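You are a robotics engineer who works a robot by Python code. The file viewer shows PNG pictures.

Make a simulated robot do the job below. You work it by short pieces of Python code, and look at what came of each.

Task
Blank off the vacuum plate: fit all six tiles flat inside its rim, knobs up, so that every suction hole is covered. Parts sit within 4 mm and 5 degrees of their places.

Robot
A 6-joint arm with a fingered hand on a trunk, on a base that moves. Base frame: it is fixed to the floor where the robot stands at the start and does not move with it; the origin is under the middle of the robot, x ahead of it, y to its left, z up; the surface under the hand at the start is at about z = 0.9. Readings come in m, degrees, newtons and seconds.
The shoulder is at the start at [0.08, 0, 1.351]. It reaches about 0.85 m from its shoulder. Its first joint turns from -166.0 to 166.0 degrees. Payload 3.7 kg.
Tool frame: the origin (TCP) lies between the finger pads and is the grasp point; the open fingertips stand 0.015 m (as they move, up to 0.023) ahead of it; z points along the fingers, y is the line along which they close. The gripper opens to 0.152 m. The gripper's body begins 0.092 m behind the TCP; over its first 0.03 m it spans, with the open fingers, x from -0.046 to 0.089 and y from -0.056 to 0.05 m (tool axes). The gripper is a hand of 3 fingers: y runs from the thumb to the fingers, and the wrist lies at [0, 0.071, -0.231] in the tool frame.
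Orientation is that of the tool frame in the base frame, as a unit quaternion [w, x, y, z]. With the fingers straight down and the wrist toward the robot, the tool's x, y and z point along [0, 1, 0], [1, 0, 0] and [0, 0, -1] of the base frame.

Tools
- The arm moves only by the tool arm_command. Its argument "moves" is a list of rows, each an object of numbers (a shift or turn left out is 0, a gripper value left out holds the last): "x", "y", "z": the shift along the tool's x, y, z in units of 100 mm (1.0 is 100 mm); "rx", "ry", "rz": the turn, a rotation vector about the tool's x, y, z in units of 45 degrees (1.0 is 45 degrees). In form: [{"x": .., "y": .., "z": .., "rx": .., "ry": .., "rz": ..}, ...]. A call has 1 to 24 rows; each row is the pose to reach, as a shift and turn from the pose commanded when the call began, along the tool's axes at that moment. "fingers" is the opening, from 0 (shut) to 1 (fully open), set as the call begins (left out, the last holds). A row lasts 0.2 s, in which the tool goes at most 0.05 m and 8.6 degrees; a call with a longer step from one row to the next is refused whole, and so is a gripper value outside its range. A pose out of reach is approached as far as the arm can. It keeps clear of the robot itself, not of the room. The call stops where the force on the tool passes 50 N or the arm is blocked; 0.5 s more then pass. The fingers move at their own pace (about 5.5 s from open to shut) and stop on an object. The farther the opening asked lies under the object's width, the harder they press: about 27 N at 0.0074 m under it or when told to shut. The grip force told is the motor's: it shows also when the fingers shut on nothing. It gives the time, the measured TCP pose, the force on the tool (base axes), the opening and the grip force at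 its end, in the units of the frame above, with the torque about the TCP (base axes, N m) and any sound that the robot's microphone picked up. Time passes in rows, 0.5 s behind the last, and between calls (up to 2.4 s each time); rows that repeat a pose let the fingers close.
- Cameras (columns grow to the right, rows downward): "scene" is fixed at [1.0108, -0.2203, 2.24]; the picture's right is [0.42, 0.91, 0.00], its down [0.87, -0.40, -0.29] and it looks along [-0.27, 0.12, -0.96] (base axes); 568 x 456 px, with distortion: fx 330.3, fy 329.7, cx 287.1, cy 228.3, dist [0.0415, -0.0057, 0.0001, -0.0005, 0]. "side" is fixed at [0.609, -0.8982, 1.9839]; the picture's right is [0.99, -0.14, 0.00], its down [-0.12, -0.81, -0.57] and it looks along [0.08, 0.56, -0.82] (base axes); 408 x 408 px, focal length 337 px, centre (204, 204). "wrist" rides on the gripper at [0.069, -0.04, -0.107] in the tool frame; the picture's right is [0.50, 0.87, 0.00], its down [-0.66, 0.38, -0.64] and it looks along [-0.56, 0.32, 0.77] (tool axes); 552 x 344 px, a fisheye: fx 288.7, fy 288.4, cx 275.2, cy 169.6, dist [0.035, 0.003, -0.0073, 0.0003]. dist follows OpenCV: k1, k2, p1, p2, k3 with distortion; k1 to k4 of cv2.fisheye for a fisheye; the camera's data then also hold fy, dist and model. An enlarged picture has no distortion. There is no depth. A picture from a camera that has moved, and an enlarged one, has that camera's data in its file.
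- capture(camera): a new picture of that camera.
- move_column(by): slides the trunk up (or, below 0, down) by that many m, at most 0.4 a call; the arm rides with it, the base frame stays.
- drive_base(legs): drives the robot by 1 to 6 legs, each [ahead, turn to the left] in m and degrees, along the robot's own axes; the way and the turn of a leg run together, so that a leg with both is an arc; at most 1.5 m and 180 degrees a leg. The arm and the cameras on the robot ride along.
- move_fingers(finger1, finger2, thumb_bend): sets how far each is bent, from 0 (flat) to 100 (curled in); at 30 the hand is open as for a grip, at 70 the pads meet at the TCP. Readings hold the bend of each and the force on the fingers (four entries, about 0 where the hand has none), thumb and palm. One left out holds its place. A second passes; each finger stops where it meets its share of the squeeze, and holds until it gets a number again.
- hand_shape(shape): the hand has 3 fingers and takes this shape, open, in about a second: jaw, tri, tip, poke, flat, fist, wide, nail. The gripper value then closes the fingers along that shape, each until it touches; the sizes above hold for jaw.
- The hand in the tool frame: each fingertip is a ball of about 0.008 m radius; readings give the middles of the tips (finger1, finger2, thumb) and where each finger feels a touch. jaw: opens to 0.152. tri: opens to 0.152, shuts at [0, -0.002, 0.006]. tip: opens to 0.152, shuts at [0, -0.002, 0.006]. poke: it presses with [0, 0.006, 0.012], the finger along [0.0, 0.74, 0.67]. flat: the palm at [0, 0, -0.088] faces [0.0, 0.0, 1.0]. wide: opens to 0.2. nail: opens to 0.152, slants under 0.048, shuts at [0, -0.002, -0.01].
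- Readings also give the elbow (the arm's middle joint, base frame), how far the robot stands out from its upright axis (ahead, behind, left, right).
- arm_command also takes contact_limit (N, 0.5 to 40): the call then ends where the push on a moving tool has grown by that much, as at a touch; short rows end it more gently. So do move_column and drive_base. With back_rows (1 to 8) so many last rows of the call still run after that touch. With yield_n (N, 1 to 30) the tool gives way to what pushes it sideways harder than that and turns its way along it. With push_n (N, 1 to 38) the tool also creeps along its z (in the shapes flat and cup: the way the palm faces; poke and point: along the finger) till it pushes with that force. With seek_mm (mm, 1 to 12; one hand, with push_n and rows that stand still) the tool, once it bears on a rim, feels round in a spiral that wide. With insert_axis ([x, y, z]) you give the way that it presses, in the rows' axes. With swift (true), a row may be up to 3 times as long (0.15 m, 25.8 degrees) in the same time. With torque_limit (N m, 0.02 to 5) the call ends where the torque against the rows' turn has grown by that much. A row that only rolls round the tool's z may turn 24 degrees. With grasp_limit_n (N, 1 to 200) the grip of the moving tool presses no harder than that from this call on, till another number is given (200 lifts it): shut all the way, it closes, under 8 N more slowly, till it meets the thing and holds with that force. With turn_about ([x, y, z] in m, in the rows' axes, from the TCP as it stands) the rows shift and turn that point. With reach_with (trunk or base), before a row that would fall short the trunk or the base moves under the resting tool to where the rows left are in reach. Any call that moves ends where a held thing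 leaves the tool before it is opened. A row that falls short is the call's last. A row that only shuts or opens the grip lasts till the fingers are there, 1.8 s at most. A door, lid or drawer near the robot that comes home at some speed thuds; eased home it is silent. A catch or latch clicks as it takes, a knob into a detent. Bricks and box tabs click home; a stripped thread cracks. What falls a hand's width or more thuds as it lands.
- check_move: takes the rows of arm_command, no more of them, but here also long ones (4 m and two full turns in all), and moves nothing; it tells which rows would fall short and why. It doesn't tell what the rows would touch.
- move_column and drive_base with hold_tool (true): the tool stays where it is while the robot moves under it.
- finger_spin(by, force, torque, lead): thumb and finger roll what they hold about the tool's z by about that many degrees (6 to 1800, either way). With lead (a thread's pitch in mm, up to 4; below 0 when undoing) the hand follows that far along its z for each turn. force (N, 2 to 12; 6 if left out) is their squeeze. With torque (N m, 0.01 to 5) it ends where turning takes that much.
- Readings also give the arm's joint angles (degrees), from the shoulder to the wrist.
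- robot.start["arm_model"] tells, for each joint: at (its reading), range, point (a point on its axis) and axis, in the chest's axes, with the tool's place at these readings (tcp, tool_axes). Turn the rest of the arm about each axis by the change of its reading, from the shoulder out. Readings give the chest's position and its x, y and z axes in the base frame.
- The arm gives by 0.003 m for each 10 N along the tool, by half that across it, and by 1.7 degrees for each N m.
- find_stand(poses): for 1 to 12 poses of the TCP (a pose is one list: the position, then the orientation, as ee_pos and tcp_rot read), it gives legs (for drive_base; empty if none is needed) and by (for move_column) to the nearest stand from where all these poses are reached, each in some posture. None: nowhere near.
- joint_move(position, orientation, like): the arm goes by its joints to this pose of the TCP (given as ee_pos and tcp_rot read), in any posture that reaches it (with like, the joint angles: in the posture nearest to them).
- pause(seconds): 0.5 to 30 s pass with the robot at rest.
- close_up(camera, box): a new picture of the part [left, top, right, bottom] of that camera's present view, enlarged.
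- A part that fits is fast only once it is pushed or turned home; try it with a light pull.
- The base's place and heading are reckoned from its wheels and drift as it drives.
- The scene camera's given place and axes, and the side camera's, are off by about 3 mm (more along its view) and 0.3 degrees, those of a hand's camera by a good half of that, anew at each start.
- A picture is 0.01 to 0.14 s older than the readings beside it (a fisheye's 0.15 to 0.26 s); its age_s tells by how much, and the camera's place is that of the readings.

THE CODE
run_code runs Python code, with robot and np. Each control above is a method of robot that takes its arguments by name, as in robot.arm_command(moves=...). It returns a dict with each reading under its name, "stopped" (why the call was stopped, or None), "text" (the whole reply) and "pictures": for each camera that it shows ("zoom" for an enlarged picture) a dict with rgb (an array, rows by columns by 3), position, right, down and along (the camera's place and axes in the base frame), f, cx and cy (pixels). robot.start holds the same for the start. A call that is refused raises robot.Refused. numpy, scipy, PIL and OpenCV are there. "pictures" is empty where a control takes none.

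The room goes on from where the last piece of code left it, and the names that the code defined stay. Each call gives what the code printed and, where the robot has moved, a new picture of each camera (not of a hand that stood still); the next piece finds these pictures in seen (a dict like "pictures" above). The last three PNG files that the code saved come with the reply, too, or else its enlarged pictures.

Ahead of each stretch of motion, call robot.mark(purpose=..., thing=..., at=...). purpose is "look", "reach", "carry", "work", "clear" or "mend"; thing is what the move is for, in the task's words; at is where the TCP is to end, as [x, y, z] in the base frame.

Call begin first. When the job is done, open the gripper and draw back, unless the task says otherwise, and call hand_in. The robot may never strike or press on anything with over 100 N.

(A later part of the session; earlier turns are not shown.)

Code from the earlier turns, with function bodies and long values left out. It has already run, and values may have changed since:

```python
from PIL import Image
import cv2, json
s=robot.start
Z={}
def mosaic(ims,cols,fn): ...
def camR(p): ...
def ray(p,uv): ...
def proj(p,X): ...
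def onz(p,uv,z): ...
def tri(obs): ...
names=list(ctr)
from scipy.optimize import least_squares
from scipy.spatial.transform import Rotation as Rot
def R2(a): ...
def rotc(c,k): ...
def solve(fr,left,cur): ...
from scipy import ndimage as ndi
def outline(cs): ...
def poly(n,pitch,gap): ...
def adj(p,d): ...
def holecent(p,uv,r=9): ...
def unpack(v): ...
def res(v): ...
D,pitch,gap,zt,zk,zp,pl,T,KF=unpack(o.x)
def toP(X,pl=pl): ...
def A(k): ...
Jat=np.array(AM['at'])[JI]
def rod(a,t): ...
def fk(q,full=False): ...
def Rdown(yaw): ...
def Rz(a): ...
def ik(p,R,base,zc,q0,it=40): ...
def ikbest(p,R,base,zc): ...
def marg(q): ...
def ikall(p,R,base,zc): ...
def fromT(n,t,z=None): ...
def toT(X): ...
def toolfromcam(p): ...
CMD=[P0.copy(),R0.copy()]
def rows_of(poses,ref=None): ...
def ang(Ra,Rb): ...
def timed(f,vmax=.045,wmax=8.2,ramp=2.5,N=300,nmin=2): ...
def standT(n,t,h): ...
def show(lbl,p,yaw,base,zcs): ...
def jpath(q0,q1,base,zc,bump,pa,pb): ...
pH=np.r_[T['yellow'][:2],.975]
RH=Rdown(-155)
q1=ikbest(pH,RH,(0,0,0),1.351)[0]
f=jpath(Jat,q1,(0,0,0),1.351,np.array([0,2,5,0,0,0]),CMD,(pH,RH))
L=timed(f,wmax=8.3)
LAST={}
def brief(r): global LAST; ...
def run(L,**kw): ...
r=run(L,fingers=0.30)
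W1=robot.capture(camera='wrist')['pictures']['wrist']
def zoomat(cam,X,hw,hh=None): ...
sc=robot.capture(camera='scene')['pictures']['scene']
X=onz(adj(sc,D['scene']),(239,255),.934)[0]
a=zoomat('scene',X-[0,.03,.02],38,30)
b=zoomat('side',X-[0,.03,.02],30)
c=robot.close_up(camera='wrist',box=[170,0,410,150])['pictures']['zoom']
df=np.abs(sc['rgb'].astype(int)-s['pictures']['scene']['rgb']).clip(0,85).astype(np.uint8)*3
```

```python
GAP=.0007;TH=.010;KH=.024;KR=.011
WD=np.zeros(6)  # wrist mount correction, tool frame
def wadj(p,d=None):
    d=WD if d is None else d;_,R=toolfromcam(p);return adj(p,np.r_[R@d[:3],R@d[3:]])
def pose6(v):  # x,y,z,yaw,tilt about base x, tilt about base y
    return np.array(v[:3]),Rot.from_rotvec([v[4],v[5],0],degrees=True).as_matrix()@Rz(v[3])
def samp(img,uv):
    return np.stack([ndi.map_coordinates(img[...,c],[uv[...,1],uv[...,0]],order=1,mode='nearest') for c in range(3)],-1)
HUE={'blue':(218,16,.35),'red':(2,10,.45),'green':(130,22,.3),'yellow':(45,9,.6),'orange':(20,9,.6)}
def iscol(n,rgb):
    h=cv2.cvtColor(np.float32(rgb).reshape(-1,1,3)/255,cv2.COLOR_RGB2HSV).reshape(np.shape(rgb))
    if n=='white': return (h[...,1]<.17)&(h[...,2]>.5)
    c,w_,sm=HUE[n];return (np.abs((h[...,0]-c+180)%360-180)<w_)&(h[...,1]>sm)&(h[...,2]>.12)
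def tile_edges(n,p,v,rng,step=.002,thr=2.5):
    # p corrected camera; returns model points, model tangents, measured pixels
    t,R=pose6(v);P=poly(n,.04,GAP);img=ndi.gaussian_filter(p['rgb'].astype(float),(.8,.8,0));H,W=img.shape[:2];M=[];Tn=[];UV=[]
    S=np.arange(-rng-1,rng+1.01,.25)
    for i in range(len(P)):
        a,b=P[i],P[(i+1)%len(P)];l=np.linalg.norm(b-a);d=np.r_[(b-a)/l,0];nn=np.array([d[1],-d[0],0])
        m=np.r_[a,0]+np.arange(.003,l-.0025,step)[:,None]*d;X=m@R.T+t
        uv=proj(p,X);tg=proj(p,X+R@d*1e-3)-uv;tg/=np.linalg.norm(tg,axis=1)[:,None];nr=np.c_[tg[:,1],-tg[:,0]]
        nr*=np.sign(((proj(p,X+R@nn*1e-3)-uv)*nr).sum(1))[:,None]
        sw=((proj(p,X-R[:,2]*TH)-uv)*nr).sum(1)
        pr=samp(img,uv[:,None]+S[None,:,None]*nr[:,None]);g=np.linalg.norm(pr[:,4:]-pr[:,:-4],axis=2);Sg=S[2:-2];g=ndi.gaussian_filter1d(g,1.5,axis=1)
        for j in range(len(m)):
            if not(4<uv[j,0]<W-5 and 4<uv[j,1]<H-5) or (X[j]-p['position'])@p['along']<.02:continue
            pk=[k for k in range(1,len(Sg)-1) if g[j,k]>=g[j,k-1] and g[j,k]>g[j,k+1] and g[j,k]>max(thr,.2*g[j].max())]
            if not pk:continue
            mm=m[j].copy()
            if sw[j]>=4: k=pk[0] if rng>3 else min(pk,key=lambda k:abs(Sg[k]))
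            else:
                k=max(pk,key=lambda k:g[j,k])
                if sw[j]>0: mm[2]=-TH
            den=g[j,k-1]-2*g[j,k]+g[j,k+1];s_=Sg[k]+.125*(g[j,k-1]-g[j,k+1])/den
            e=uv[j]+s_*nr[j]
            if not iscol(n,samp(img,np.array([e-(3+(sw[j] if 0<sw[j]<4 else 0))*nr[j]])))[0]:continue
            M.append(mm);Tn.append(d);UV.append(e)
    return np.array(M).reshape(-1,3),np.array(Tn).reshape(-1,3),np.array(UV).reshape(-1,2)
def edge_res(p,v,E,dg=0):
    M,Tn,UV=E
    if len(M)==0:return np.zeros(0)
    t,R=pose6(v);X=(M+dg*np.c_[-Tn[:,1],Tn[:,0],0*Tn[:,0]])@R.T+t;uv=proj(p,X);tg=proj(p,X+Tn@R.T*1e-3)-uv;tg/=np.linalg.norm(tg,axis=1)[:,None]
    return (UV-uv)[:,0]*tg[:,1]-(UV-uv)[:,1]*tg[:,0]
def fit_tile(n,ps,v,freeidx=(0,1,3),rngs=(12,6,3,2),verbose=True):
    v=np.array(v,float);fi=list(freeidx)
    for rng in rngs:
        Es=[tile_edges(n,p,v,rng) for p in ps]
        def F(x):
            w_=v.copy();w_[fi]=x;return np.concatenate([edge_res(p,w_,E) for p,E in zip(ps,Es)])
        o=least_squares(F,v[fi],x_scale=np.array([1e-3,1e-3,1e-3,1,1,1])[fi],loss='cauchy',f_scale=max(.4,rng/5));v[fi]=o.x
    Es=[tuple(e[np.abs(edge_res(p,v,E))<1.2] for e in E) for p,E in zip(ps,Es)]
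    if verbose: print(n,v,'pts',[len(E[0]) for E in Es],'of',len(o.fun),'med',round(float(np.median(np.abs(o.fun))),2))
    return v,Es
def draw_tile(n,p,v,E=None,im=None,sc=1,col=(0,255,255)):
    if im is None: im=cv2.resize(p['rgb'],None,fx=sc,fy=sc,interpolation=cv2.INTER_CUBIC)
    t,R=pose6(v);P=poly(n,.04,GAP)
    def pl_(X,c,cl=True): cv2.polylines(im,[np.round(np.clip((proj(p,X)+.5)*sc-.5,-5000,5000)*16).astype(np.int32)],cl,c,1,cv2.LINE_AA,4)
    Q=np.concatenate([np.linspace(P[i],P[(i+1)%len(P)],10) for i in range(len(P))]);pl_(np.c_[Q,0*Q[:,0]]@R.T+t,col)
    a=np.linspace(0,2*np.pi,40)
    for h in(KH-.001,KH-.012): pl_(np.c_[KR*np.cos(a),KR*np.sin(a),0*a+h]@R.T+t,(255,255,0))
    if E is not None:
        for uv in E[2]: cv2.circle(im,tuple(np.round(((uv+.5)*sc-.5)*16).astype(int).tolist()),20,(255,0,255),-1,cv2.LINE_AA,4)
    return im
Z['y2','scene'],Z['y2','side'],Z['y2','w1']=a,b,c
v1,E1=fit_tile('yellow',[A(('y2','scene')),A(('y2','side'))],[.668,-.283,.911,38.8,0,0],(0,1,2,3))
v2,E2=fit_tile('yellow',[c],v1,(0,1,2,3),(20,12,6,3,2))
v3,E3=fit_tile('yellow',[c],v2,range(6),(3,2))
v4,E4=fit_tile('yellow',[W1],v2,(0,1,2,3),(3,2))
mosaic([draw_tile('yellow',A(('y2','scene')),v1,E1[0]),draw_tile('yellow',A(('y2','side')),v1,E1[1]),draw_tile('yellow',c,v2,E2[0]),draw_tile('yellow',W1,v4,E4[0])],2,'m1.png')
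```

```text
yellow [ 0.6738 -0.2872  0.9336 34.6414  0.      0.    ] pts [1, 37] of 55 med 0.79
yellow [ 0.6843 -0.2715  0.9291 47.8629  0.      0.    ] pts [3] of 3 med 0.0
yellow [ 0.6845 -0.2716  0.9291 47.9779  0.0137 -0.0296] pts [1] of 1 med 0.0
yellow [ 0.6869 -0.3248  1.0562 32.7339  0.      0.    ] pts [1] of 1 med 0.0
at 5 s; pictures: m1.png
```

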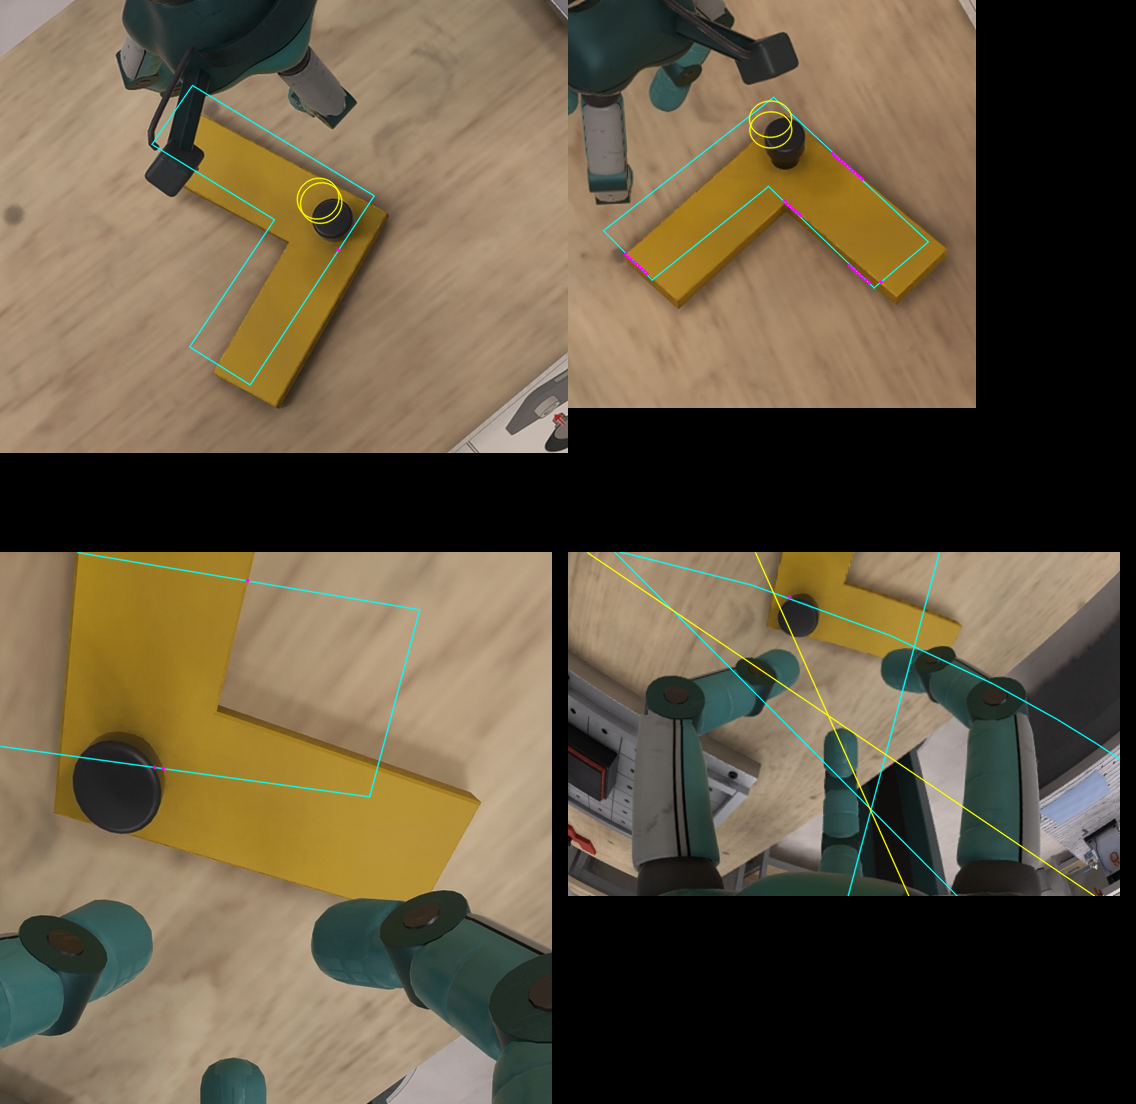

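```python
SC6=np.array([1e-3,1e-3,1e-3,1,1,1])
def irls(F,nx,fs,it=8,prior=None):
    x=np.zeros(nx);pr=np.full(nx,1e-2) if prior is None else prior
    for k in range(it):
        r=F(x);J=np.stack([(F(x+np.eye(nx)[i]*1e-3)-r)/1e-3 for i in range(nx)],1)
        sc_=max(fs,1.5*np.median(np.abs(r)));w_=1/(1+(r/sc_)**2)
        x-=np.linalg.solve(J.T@(J*w_[:,None])+np.diag(pr),J.T@(w_*r)+pr*x)
    return x,F(x)
def fit_tile(n,ps,v,freeidx=(0,1,3),rngs=(12,6,3,2),verbose=True):
    v=np.array(v,float);fi=list(freeidx)
    for rng in rngs:
        Es=[tile_edges(n,p,v,rng) for p in ps]
        def F(x):
            w_=v.copy();w_[fi]+=x*SC6[fi];return np.concatenate([edge_res(p,w_,E) for p,E in zip(ps,Es)])
        x,r=irls(F,len(fi),max(.4,rng/5));v[fi]+=x*SC6[fi]
    Es=[tuple(e[np.abs(edge_res(p,v,E))<1.2] for e in E) for p,E in zip(ps,Es)]
    if verbose: print(n,v,'pts',[len(E[0]) for E in Es],'of',len(r),'med',round(float(np.median(np.abs(r))),2))
    return v,Es
X=tri([(A(('y2','scene')),(332,218)),(A(('y2','side')),(785-568,136))]);print(X)
v1,E1=fit_tile('yellow',[A(('y2','scene')),A(('y2','side'))],[*X[0][:2],.911,38.8,0,0],(0,1,2,3))
v2,E2=fit_tile('yellow',[c],v1,(0,1,2,3),(20,12,6,3,2))
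v3,E3=fit_tile('yellow',[c],v2,range(6),(3,2))
v4,E4=fit_tile('yellow',[W1],v2,(0,1,2,3),(3,2))
mosaic([draw_tile('yellow',A(('y2','scene')),v1,E1[0]),draw_tile('yellow',A(('y2','side')),v1,E1[1]),draw_tile('yellow',c,v2,E2[0]),draw_tile('yellow',W1,v4,E4[0])],2,'m1.png')
```

```text
(array([ 0.6814, -0.2856,  0.9341]), [np.float64(0.00027941963900311235), np.float64(0.00027941963900320624)])
yellow [ 0.6811 -0.2858  0.9118 38.0641  0.      0.    ] pts [113, 210] of 411 med 0.31
yellow [ 0.6853 -0.2854  0.9296 40.1258  0.      0.    ] pts [4] of 5 med 0.16
yellow [ 0.6849 -0.2849  0.9297 40.9589  0.1658 -0.1175] pts [4] of 4 med 0.95
yellow [ 0.6879 -0.2887  0.9286 37.8273  0.      0.    ] pts [18] of 19 med 0.07
at 5 s; pictures: m1.png
```

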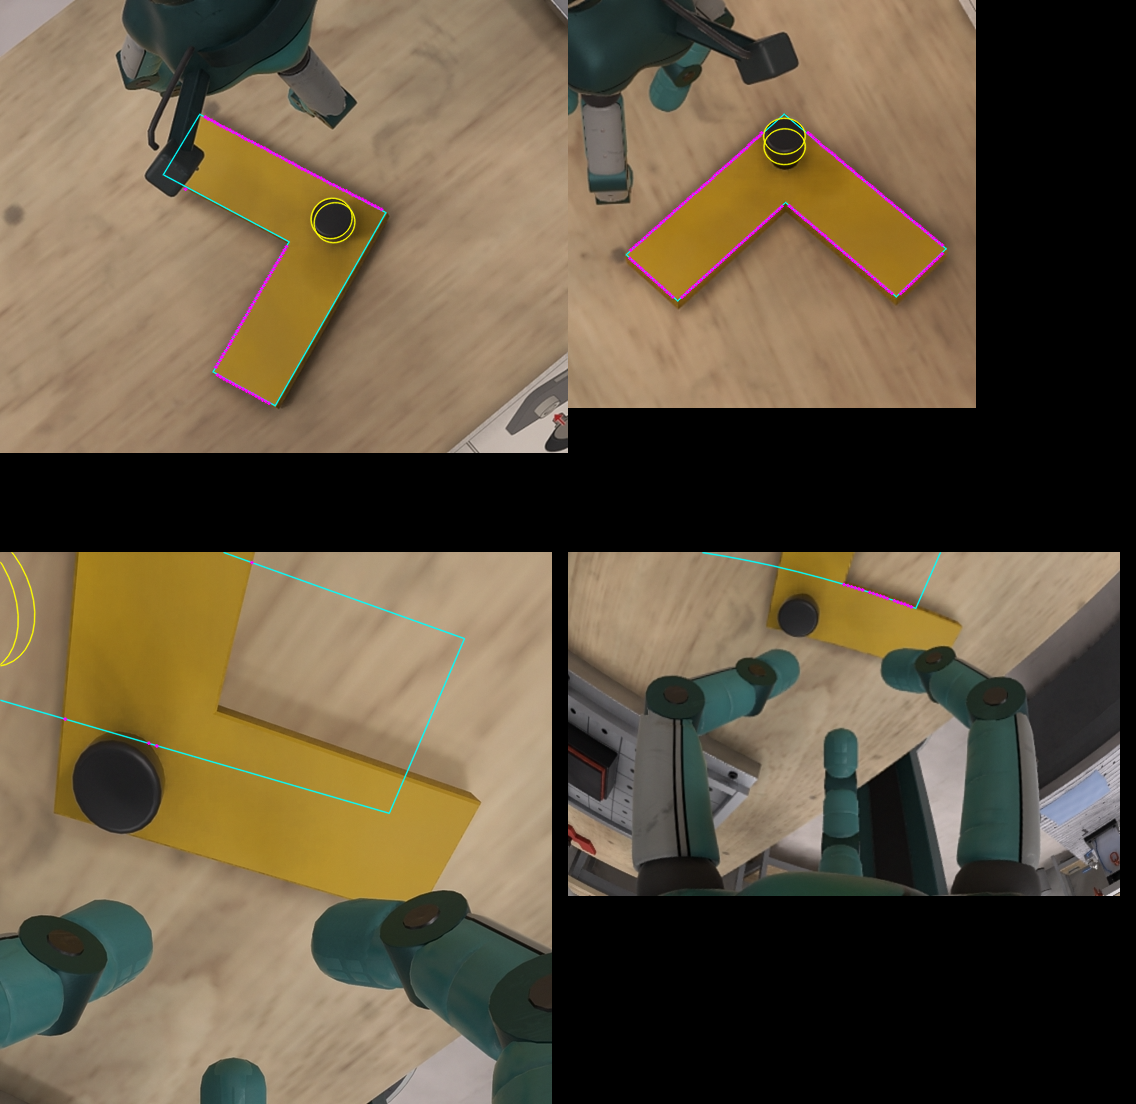

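```python
print(onz(W1,(224,55),.934),W1['age_s'],c['age_s'],sc['age_s'],a['age_s'])
o1=robot.capture(camera='scene');o2=robot.capture(camera='wrist');print(o1['text'],o2['text'],o1.keys())
W2=o2['pictures']['wrist']
a=zoomat('scene',np.array([.68,-.31,.91]),38,30);b=zoomat('side',np.array([.68,-.31,.91]),30)
mosaic([o1['pictures']['scene']['rgb'],W2['rgb'],a['rgb'],b['rgb']],2,'m1.png');print(toolfromcam(W2))
```

```text
[[ 0.6367 -0.2811  0.934 ]] 0.247 0.24 0.023 0.023
taken taken dict_keys(['stopped', 'text', 'taken', 'pictures'])
(array([ 0.5936, -0.2838,  0.9743]), array([[ 0.4243, -0.9055, -0.0051],
       [-0.9055, -0.4243, -0.0021],
       [-0.0003,  0.0055, -1.    ]]))
at 5 s; pictures: m1.png
```

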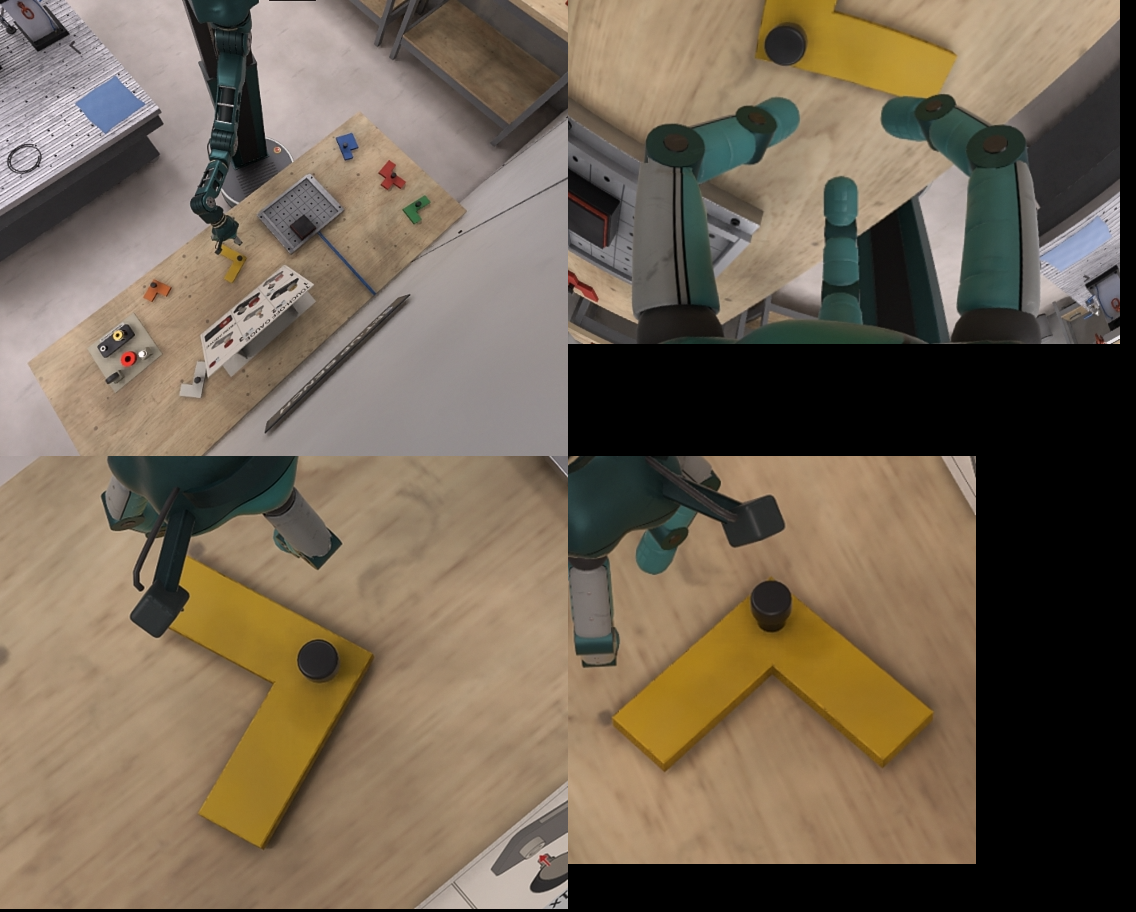

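```python
r=robot.pause(seconds=0.5);brief(r)
W2=robot.capture(camera='wrist')['pictures']['wrist']
a=zoomat('scene',np.array([.68,-.31,.91]),38,30);b=zoomat('side',np.array([.68,-.31,.91]),30)
c=robot.close_up(camera='wrist',box=[150,0,400,120])['pictures']['zoom']
Z['y2','scene'],Z['y2','side'],Z['y2','w1']=a,b,c
Z['plate','w1']=robot.close_up(camera='wrist',box=[0,110,200,310])['pictures']['zoom']
v1,E1=fit_tile('yellow',[A(('y2','scene')),A(('y2','side'))],v1,(0,1,2,3))
v2,E2=fit_tile('yellow',[c],v1,(0,1,2,3),(20,12,6,3,2))
v4,E4=fit_tile('yellow',[W2],v2,(0,1,2,3),(3,2))
mosaic([draw_tile('yellow',A(('y2','scene')),v1,E1[0]),Z['plate','w1']['rgb'],draw_tile('yellow',c,v2,E2[0]),draw_tile('yellow',W2,v4,E4[0])],2,'m1.png');print(toolfromcam(W2))
```

```text
{'stopped': None, 'time_s': 5.9, 'ee_pos': [0.5934, -0.285, 0.9733], 'contact_force': [-0.1, -0.7, -0.7], 'wrist_torque': [0.0, -0.01, 0.02], 'opening': 0.0449, 'gripper_force': 0.1, 'finger forces': [0.0, 0.0, 0.0, 0.0, 0.0, 0.0], 'fingertips': [[0.0258, 0.014, 0.0055], [-0.0264, 0.0146, 0.0059], [-0.0004, -0.0312, 0.0061]], 'joint angles': [34.8, 51.1, 0.0, 55.5, 33.8, -85.0, 123.5], 'robot x, y, heading': [0.0001, 0.0003, 0.2], 'chest position': [0.0001, -0.0013, 1.3509]}
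yellow [ 0.6809 -0.2858  0.9118 38.1344  0.      0.    ] pts [112, 209] of 411 med 0.32
yellow [ 0.6827 -0.2827  0.9136 37.936   0.      0.    ] pts [98] of 111 med 0.06
yellow [ 0.6831 -0.2828  0.9134 38.0495  0.      0.    ] pts [74] of 74 med 0.14
(array([ 0.5936, -0.284 ,  0.9744]), array([[ 0.4248, -0.9053, -0.0048],
       [-0.9053, -0.4248, -0.0026],
       [ 0.0003,  0.0055, -1.    ]]))
at 6 s; pictures: scene, wrist, side, m1.png
```

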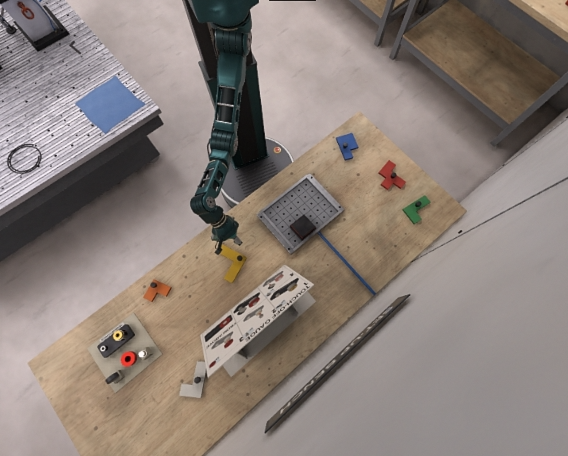

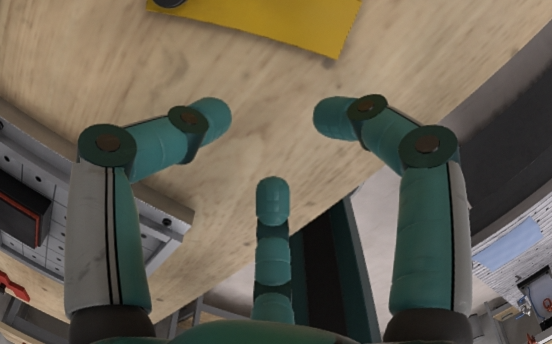

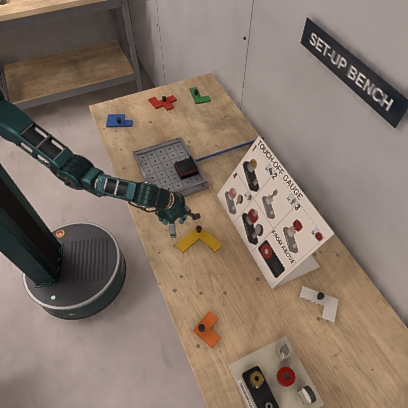

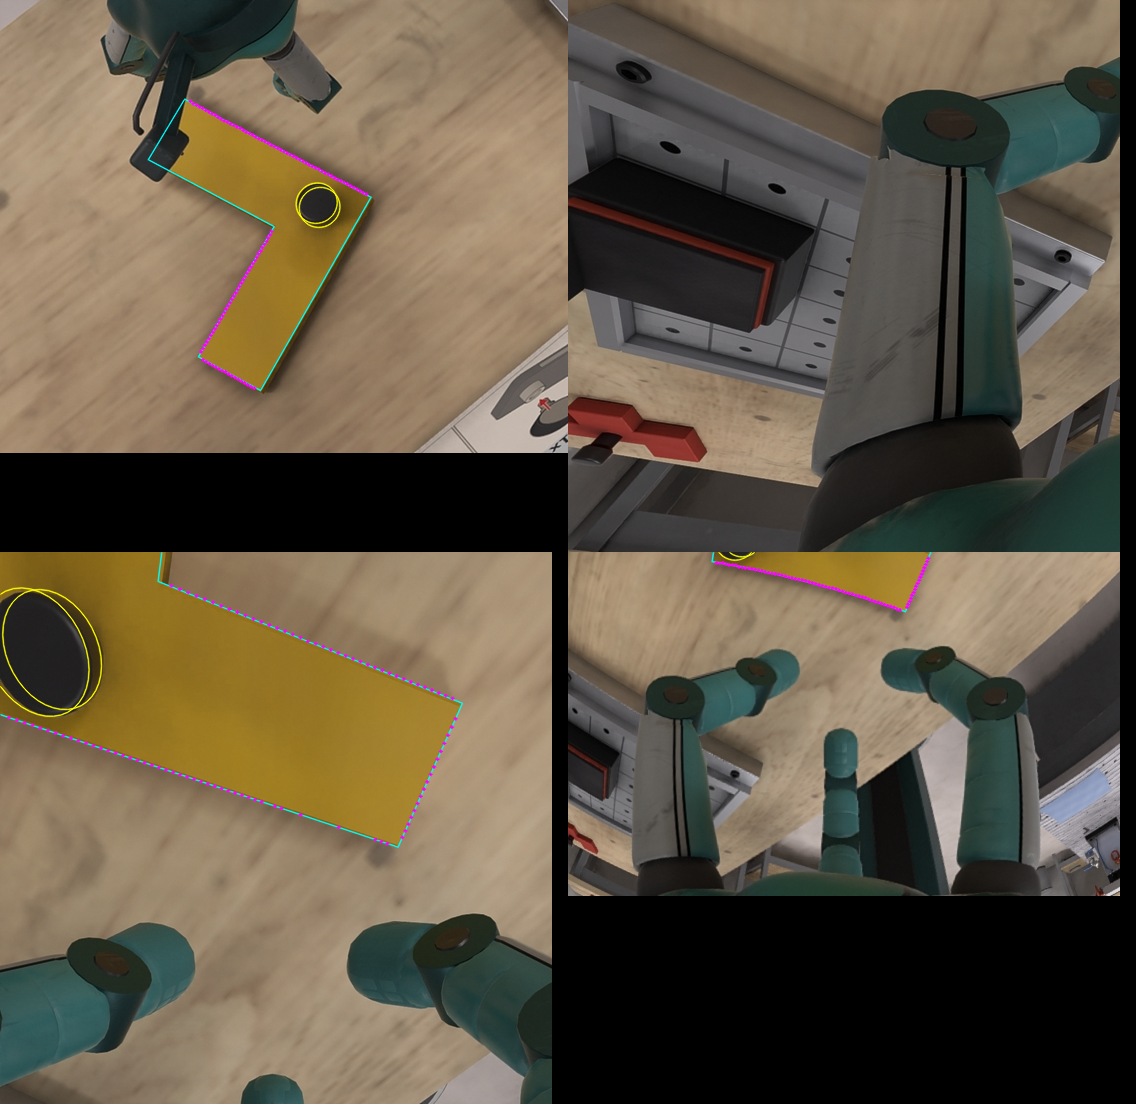

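```python
KR=.010
def chest(r): 
    a=np.array(r['chest axes']);return np.array(r['chest position']),np.degrees(np.arctan2(a[0,1],a[0,0]))
def drive(legs,**kw):
    c0,h0=chest(LAST);r=robot.drive_base(legs=legs,**kw);brief(r);c1,h1=chest(r)
    if not kw.get('hold_tool'):
        CMD[0]=Rz(h1-h0)@(CMD[0]-c0)+c1;CMD[1]=Rz(h1-h0)@CMD[1]
    if r['stopped']:print(r['text'])
    return r
def wcap(): return robot.capture(camera='wrist')['pictures']['wrist']
def yawof(R): return np.degrees(np.arctan2(R[1,1],R[0,1]))
def track(W):
    p,R=toolfromcam(W);print('tool',p,round(yawof(R),2),'minus cmd mm',(p-CMD[0])*1e3,'deg',Rot.from_matrix(R@CMD[1].T).as_rotvec(degrees=True))
robot.mark(purpose='reach',thing='yellow tile',at=[.682,-.284,.935])
r=drive([[0.089,0]]);print(r['text'])
W3=wcap();track(W3)
vy,E=fit_tile('yellow',[W3],v2,(0,1,2,3),(12,6,3,2))
fit_tile('yellow',[W3],vy,range(6),(3,2))
Image.fromarray(draw_tile('yellow',W3,vy,E[0],sc=2)).save('m1.png')
```

```text
{'stopped': None, 'time_s': 7.6, 'ee_pos': [0.6845, -0.2811, 0.9747], 'contact_force': [-0.1, 1.0, 0.8], 'wrist_torque': [0.0, -0.02, 0.02], 'opening': 0.0449, 'gripper_force': 0.0, 'finger forces': [0.0, 0.1, 0.0, 0.0, 0.0, 0.1], 'fingertips': [[0.0258, 0.014, 0.0055], [-0.0264, 0.0146, 0.0059], [-0.0004, -0.0312, 0.0061]], 'joint angles': [34.8, 51.1, 0.0, 55.4, 33.8, -85.0, 123.5], 'robot x, y, heading': [0.0938, -0.0018, -0.2], 'chest position': [0.0898, 0.0008, 1.3513]}
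time_s: 7.6
ee_pos: [0.6845, -0.2811, 0.9747]
tcp_rot: [0.002, 0.845, -0.535, -0.001]
contact_force: [-0.1, 1.0, 0.8]
wrist_torque: [0.0, -0.02, 0.02]
opening: 0.0449
gripper_force: 0.0
shape: jaw
bend: [58.0, 58.0, 58.0]
finger forces: [0.0, 0.1, 0.0, 0.0, 0.0, 0.1]
fingertips: [[0.0258, 0.014, 0.0055], [-0.0264, 0.0146, 0.0059], [-0.0004, -0.0312, 0.0061]]
joint angles: [34.8, 51.1, 0.0, 55.4, 33.8, -85.0, 123.5]
elbow: [0.4077, -0.1625, 1.1639]
trunk travel left (down, up): [-0.711, 0.129]
robot x, y, heading: [0.0938, -0.0018, -0.2]
stands out: [0.686, 0.268, 0.304, 0.372]
chest position: [0.0898, 0.0008, 1.3513]
chest axes: [[1.0, 0.0016, 0.0009], [-0.0016, 1.0, 0.0002], [-0.0009, -0.0002, 1.0]]
tool [ 0.6838 -0.2815  0.9758] -154.69 minus cmd mm [ 0.2398 -1.8636  0.375 ] deg [-0.1495  0.1841  0.2164]
yellow [ 0.6796 -0.2807  0.9136 38.2629  0.      0.    ] pts [91] of 92 med 0.22
yellow [ 0.6798 -0.281   0.9137 37.9589  1.3326  0.5411] pts [91] of 92 med 0.14
at 8 s; pictures: scene, wrist, side, m1.png
```

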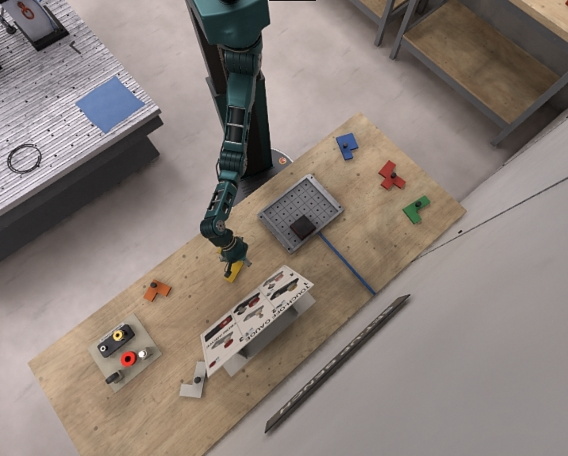

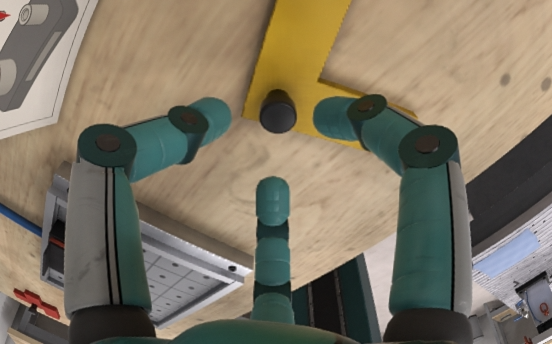

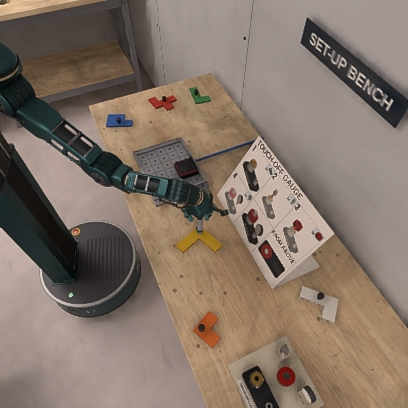

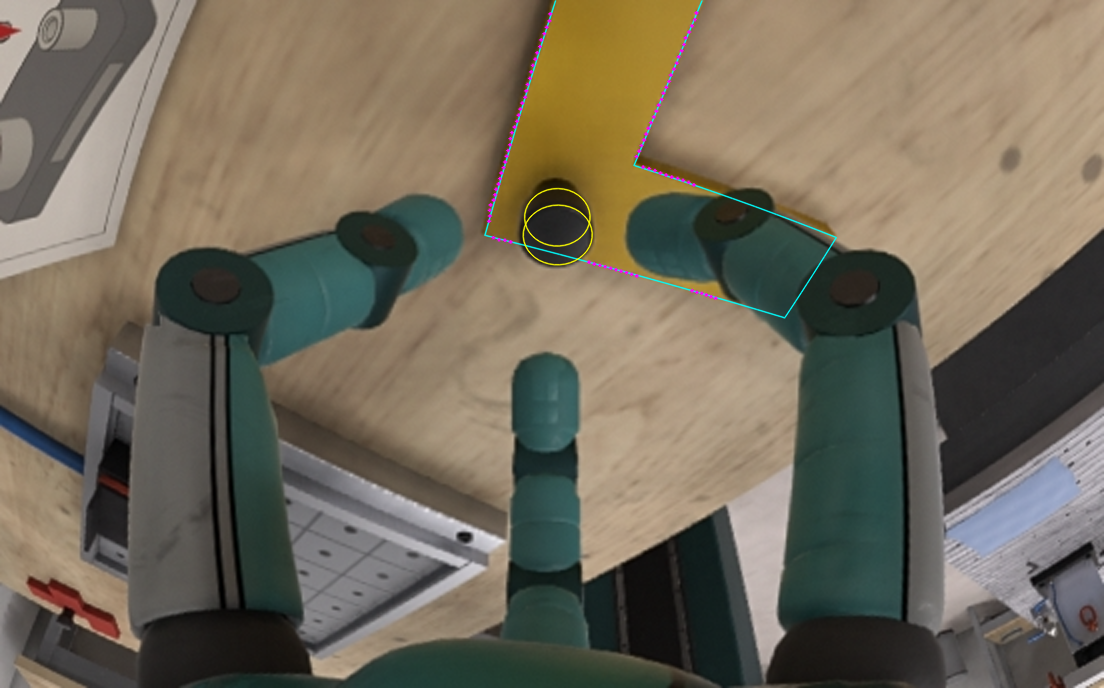

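```python
W3=wcap();track(W3)
c=robot.close_up(camera='wrist',box=[170,0,430,240])['pictures']['zoom'];Z['y3','w']=c
c2=robot.close_up(camera='wrist',box=[235,70,325,160])['pictures']['zoom'];Z['y3k','w']=c2
vy,E=fit_tile('yellow',[c],vy,(0,1,2,3),(12,6,3,2))
fit_tile('yellow',[c],vy,range(6),(3,2))
im=draw_tile('yellow',c,vy,E[0]);p,R=toolfromcam(c)
for t_ in[(0.0264,.0152,.006),(-.0264,.0152,.006),(0,-.0305,.006)]:
    X=p+R@t_;uv=proj(c,X)[0];cv2.circle(im,tuple(uv.round().astype(int).tolist()),int(.008*c['f']/((X-c['position'])@c['along'])),(255,0,0),1)
vo,Eo=fit_tile('orange',[Z['orange','w0']],[*T['orange'][:2],.911,41.5,0,0],(0,1,3))
mosaic([im,draw_tile('yellow',c2,vy),draw_tile('orange',Z['orange','w0'],vo,Eo[0],sc=2)[450:1000,400:950],c2['rgb']],2,'m1.png')
```

```text
tool [ 0.6838 -0.2815  0.9758] -154.69 minus cmd mm [ 0.2398 -1.8636  0.375 ] deg [-0.1495  0.1841  0.2164]
yellow [ 0.6781 -0.28    0.9115 37.9665  0.      0.    ] pts [119] of 119 med 0.09
yellow [ 0.6782 -0.2801  0.9115 37.9271  0.2457  0.0125] pts [119] of 119 med 0.08
orange [ 0.642  -0.6287  0.911  39.3828  0.      0.    ] pts [57] of 83 med 0.85
at 8 s; pictures: m1.png
```

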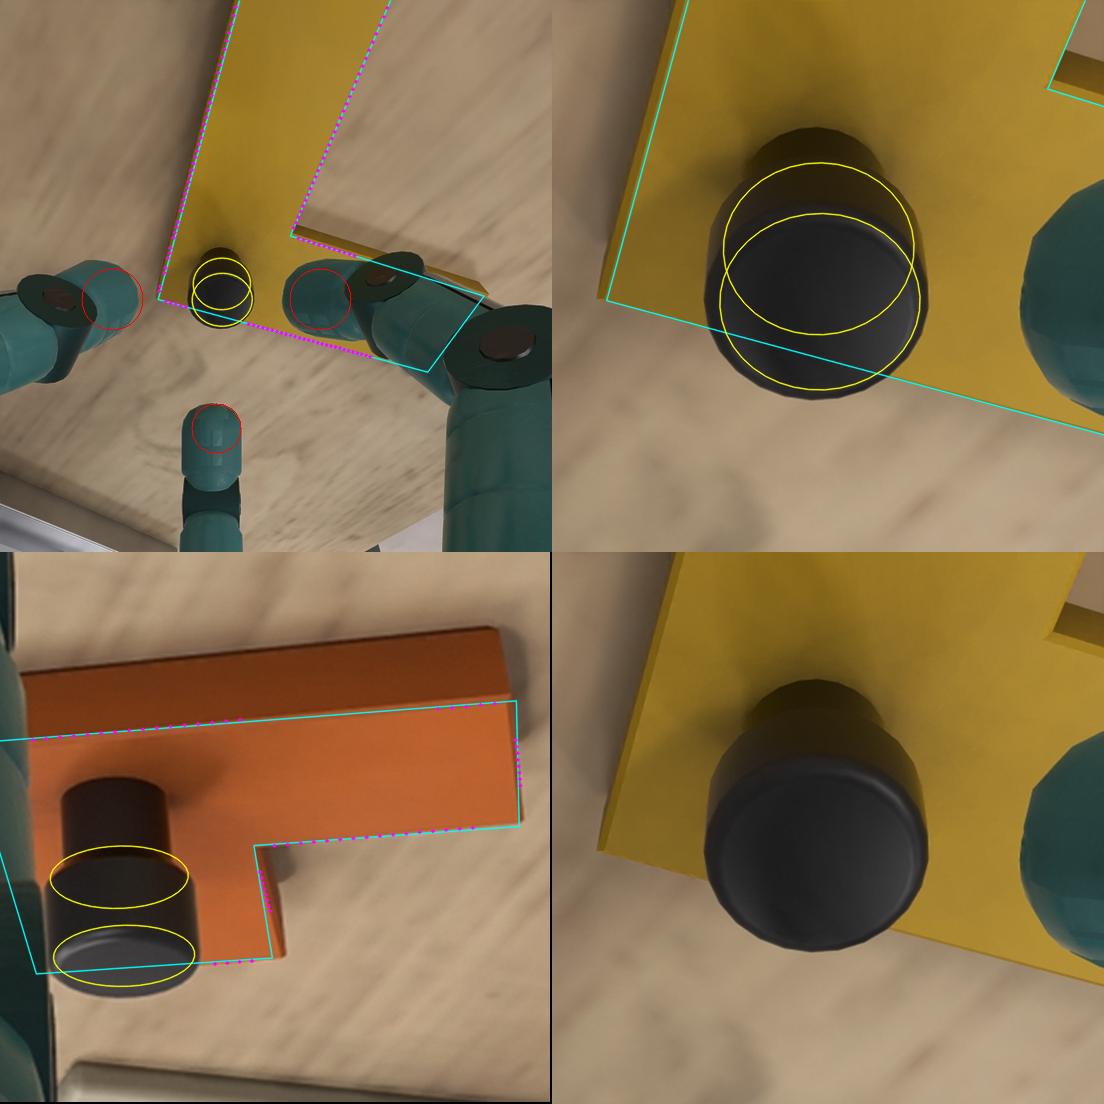

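```python
KR=.011;CH=.001;GAP=.0005
def prof_lines(g=None,c=None,th=None):
    g=GAP if g is None else g;c=CH if c is None else c;th=TH if th is None else th
    return np.array([(g+c,0),(g,-c),(g,-th+c),(g+c,-th)])
def tile_edges(n,p,v,rng,step=.002,thr=3):
    t,R=pose6(v);P=poly(n,.04,0);img=ndi.gaussian_filter(p['rgb'].astype(float),(.7,.7,0));H,W=img.shape[:2];M=[];Tn=[];UV=[];KI=[]
    S=np.arange(-rng-1,rng+1.01,.25);PL=prof_lines()
    for i in range(len(P)):
        a,b=P[i],P[(i+1)%len(P)];l=np.linalg.norm(b-a);d=np.r_[(b-a)/l,0];nn=np.array([d[1],-d[0],0])
        m=np.r_[a,0]+np.arange(.004,l-.0035,step)[:,None]*d;X=m@R.T+t
        uv=proj(p,X);tg=proj(p,X+R@d*1e-3)-uv;tg/=np.linalg.norm(tg,axis=1)[:,None];nr=np.c_[tg[:,1],-tg[:,0]]
        nr*=np.sign(((proj(p,X+R@nn*1e-3)-uv)*nr).sum(1))[:,None]
        U=np.stack([proj(p,(m-nn*i_+[0,0,z_])@R.T+t) for i_,z_ in PL]);ki=((U-uv)*nr).sum(2).argmax(0);uv=U[ki,np.arange(len(m))]
        pr=samp(img,uv[:,None]+S[None,:,None]*nr[:,None])
        if n!='white': pr=pr-.75*pr.mean(2,keepdims=True)
        g=np.linalg.norm(pr[:,4:]-pr[:,:-4],axis=2);Sg=S[2:-2];g=ndi.gaussian_filter1d(g,1.5,axis=1)
        for j in range(len(m)):
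            if not(4<uv[j,0]<W-5 and 4<uv[j,1]<H-5) or (X[j]-p['position'])@p['along']<.02:continue
            pk=[k for k in range(1,len(Sg)-1) if g[j,k]>=g[j,k-1] and g[j,k]>g[j,k+1] and g[j,k]>max(thr,.3*g[j].max())]
            for k in sorted(pk,key=lambda k:-g[j,k]):
                s_=Sg[k]+.125*(g[j,k-1]-g[j,k+1])/(g[j,k-1]-2*g[j,k]+g[j,k+1]);e=uv[j]+s_*nr[j]
                ok=iscol(n,samp(img,np.array([e-2.5*nr[j],e+3*nr[j]])))
                if ok[0] and (n=='white' or not ok[1]):
                    M.append(m[j]);Tn.append(d);UV.append(e);KI.append(ki[j]);break
    return np.array(M).reshape(-1,3),np.array(Tn).reshape(-1,3),np.array(UV).reshape(-1,2),np.array(KI,int)
def edge_res(p,v,E,PL=None):
    M,Tn,UV,KI=E
    if len(M)==0:return np.zeros(0)
    PL=(prof_lines() if PL is None else PL)[KI]
    t,R=pose6(v);X=(M+np.c_[-Tn[:,1]*PL[:,0],Tn[:,0]*PL[:,0],PL[:,1]])@R.T+t;uv=proj(p,X);tg=proj(p,X+Tn@R.T*1e-3)-uv;tg/=np.linalg.norm(tg,axis=1)[:,None]
    return (UV-uv)[:,0]*tg[:,1]-(UV-uv)[:,1]*tg[:,0]
c3=robot.close_up(camera='wrist',box=[300,50,425,160])['pictures']['zoom']
c4=robot.close_up(camera='wrist',box=[240,0,360,100])['pictures']['zoom']
ps=[c,c2,c3,c4];Y3=ps
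vy,Es=fit_tile('yellow',ps,vy,(0,1,2,3),(14,8,6))
Es=[tile_edges('yellow',p,vy,8) for p in ps]
def F(x):
    w_=vy.copy();w_[:4]+=x[:4]*SC6[:4];return np.concatenate([edge_res(p,w_,E,prof_lines(GAP+x[4]*1e-3,CH,TH+x[5]*1e-3)) for p,E in zip(ps,Es)])
x,r_=irls(F,6,.5);print(x,np.median(np.abs(r_)))
mosaic([draw_tile('yellow',p,vy,E) for p,E in zip(ps,Es)],2,'m1.png')
# size from the fixed cameras too
for n in names:
    ps=[A((n,'scene')),A((n,'side'))];v,Es=fit_tile(n,ps,[*T[n][:2],.911,T[n][2],0,0],(0,1,2,3),(5,3))
    def F(x):
        w_=v.copy();w_[:4]+=x[:4]*SC6[:4];return np.concatenate([edge_res(p,w_,E,prof_lines(GAP+x[4]*1e-3,CH,TH+x[5]*1e-3)) for p,E in zip(ps,Es)])
    print(irls(F,6,.5)[0])
```

```text
yellow [ 0.6804 -0.2815  0.9165 38.3199  0.      0.    ] pts [136, 23, 49, 49] of 322 med 0.57
[ 0.0064  0.2181  0.1939 -0.2595  0.2691  2.6416] 0.1564870711145599
blue [ 0.3947  0.3362  0.9126 -6.308   0.      0.    ] pts [179, 121] of 359 med 0.41
[-0.3699  0.6537 -0.2622  0.032   0.1222  2.4328]
red [ 0.6128  0.4591  0.9115 25.8831  0.      0.    ] pts [171, 185] of 391 med 0.45
[-0.0985  0.2274  0.9261 -0.0165  0.1544  1.8593]
green [0.7721 0.4879 0.9117 8.1187 0.     0.    ] pts [146, 140] of 356 med 0.41
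[-0.0221  0.3085  0.5584 -0.0327  0.2586  2.046 ]
yellow [ 0.5931 -0.2828  0.9122 38.6904  0.      0.    ] pts [187, 202] of 431 med 0.42
[ 0.0655 -0.0961  0.9612  0.0152  0.1093  2.116 ]
orange [ 0.6423 -0.6315  0.913  41.4758  0.      0.    ] pts [98, 119] of 271 med 0.28
[ 0.0445 -0.091   0.0203  0.0575 -0.0689  0.2671]
white [  1.0343  -0.5878   0.9128 -30.6821   0.       0.    ] pts [91, 82] of 235 med 0.17
[ 0.0345 -0.1849  1.4104  0.035   0.5053  0.    ]
at 8 s; pictures: m1.png
```

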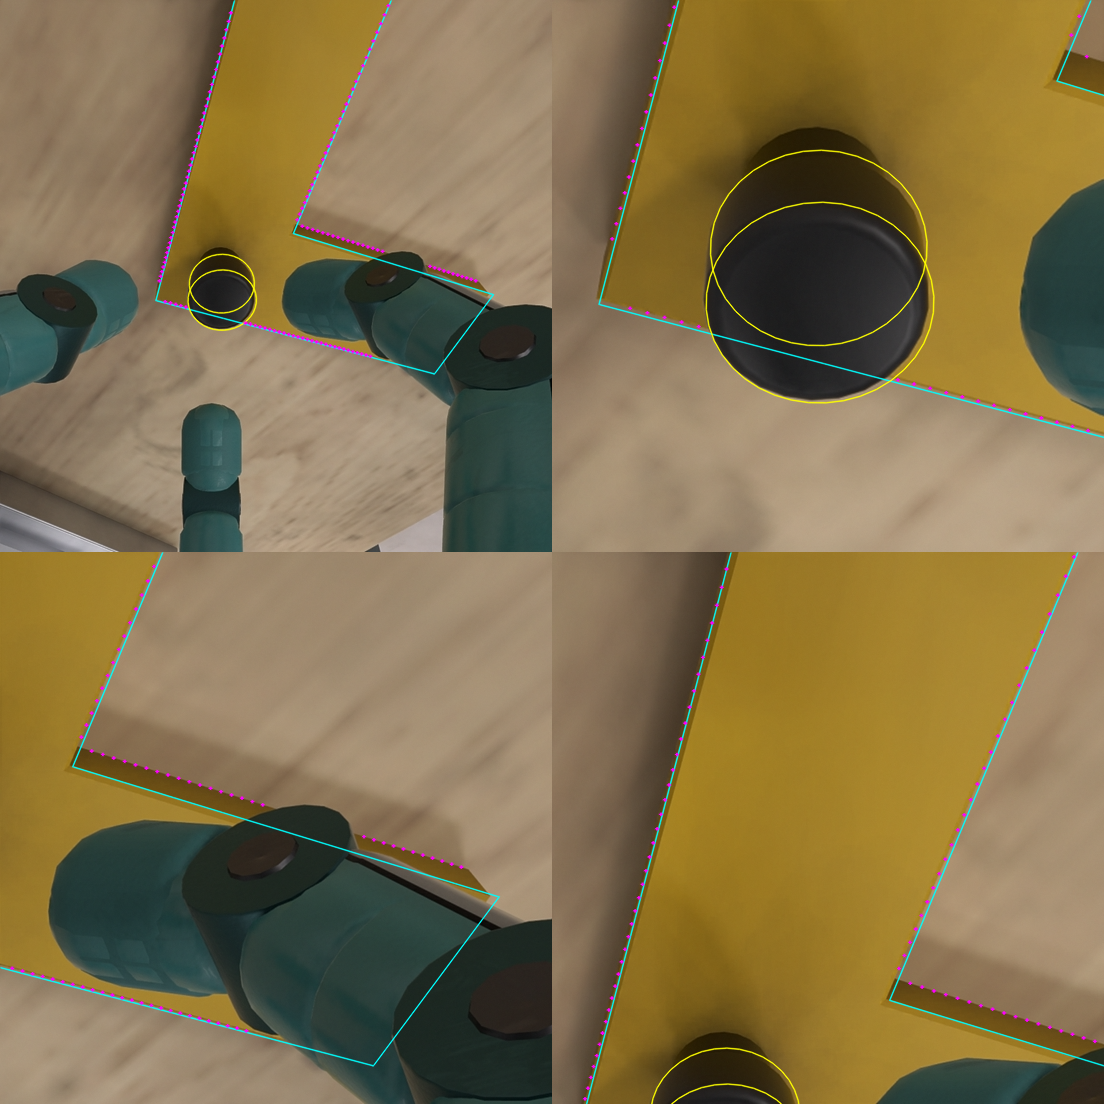

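```python
TH=.012;GAP=.0005;WD[:3]=np.array([.5,.866,0])*.0013
vy,Es=fit_tile('yellow',[wadj(p) for p in Y3],[.679,-.2805,.913,38,0,0],(0,1,3),(20,10,6))
def line(p1,R1=None,**kw):
    p0,Ra=CMD[0].copy(),CMD[1].copy();R1=Ra if R1 is None else R1;rv=Rot.from_matrix(R1@Ra.T).as_rotvec()
    return timed(lambda x:(p0+(np.array(p1)-p0)*x,Rot.from_rotvec(rv*x).as_matrix()@Ra),**kw)
p,R=toolfromcam(W3);goal=np.r_[vy[:2],.936]
r=run(line(CMD[0]+goal-p,vmax=.02),fingers=.23)
W4=wcap();track(W4)
BOX=[[150,0,300,130],[260,0,420,130],[190,90,360,240]]
def wz(boxes=BOX): return [robot.close_up(camera='wrist',box=b)['pictures']['zoom'] for b in boxes]
Y4=wz([[190,0,380,120],[330,40,500,170],[190,90,360,240]])
v,Es=fit_tile('yellow',[wadj(p) for p in Y4],vy,(0,1,2,3),(14,8,4))
p,R=toolfromcam(W4);print('tile in tool',R.T@(v[:3]-p))
mosaic([draw_tile('yellow',wadj(p),v,E) for p,E in zip(Y4,Es)]+[zoomat('side',v[:3],24)['rgb']],2,'m1.png')
```

```text
yellow [ 0.6786 -0.2817  0.913  37.845   0.      0.    ] pts [128, 16, 34, 71] of 330 med 0.82
{'stopped': None, 'time_s': 9.0, 'ee_pos': [0.6781, -0.2837, 0.9341], 'contact_force': [0.4, -0.5, 0.4], 'wrist_torque': [-0.03, 0.0, -0.03], 'opening': 0.0354, 'gripper_force': 0.1, 'finger forces': [0.0, 0.0, 0.1, 0.1, 0.1, 0.0], 'fingertips': [[0.0223, 0.0128, 0.0057], [-0.0223, 0.013, 0.0056], [0.0003, -0.0264, 0.0065]], 'joint angles': [35.2, 48.8, 0.0, 51.6, 34.4, -80.1, 119.7], 'robot x, y, heading': [0.0937, -0.0018, -0.2], 'chest position': [0.0909, 0.0007, 1.3506]}
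tool [ 0.6778 -0.2833  0.9335] -154.81 minus cmd mm [-0.5612 -3.5015 -2.136 ] deg [-0.2388  0.2579  0.0965]
yellow [ 0.6803 -0.2803  0.922  37.9123  0.      0.    ] pts [31, 0, 6] of 37 med 0.05
tile in tool [-0.0017 -0.0037  0.0115]
at 9 s; pictures: scene, wrist, side, m1.png
```

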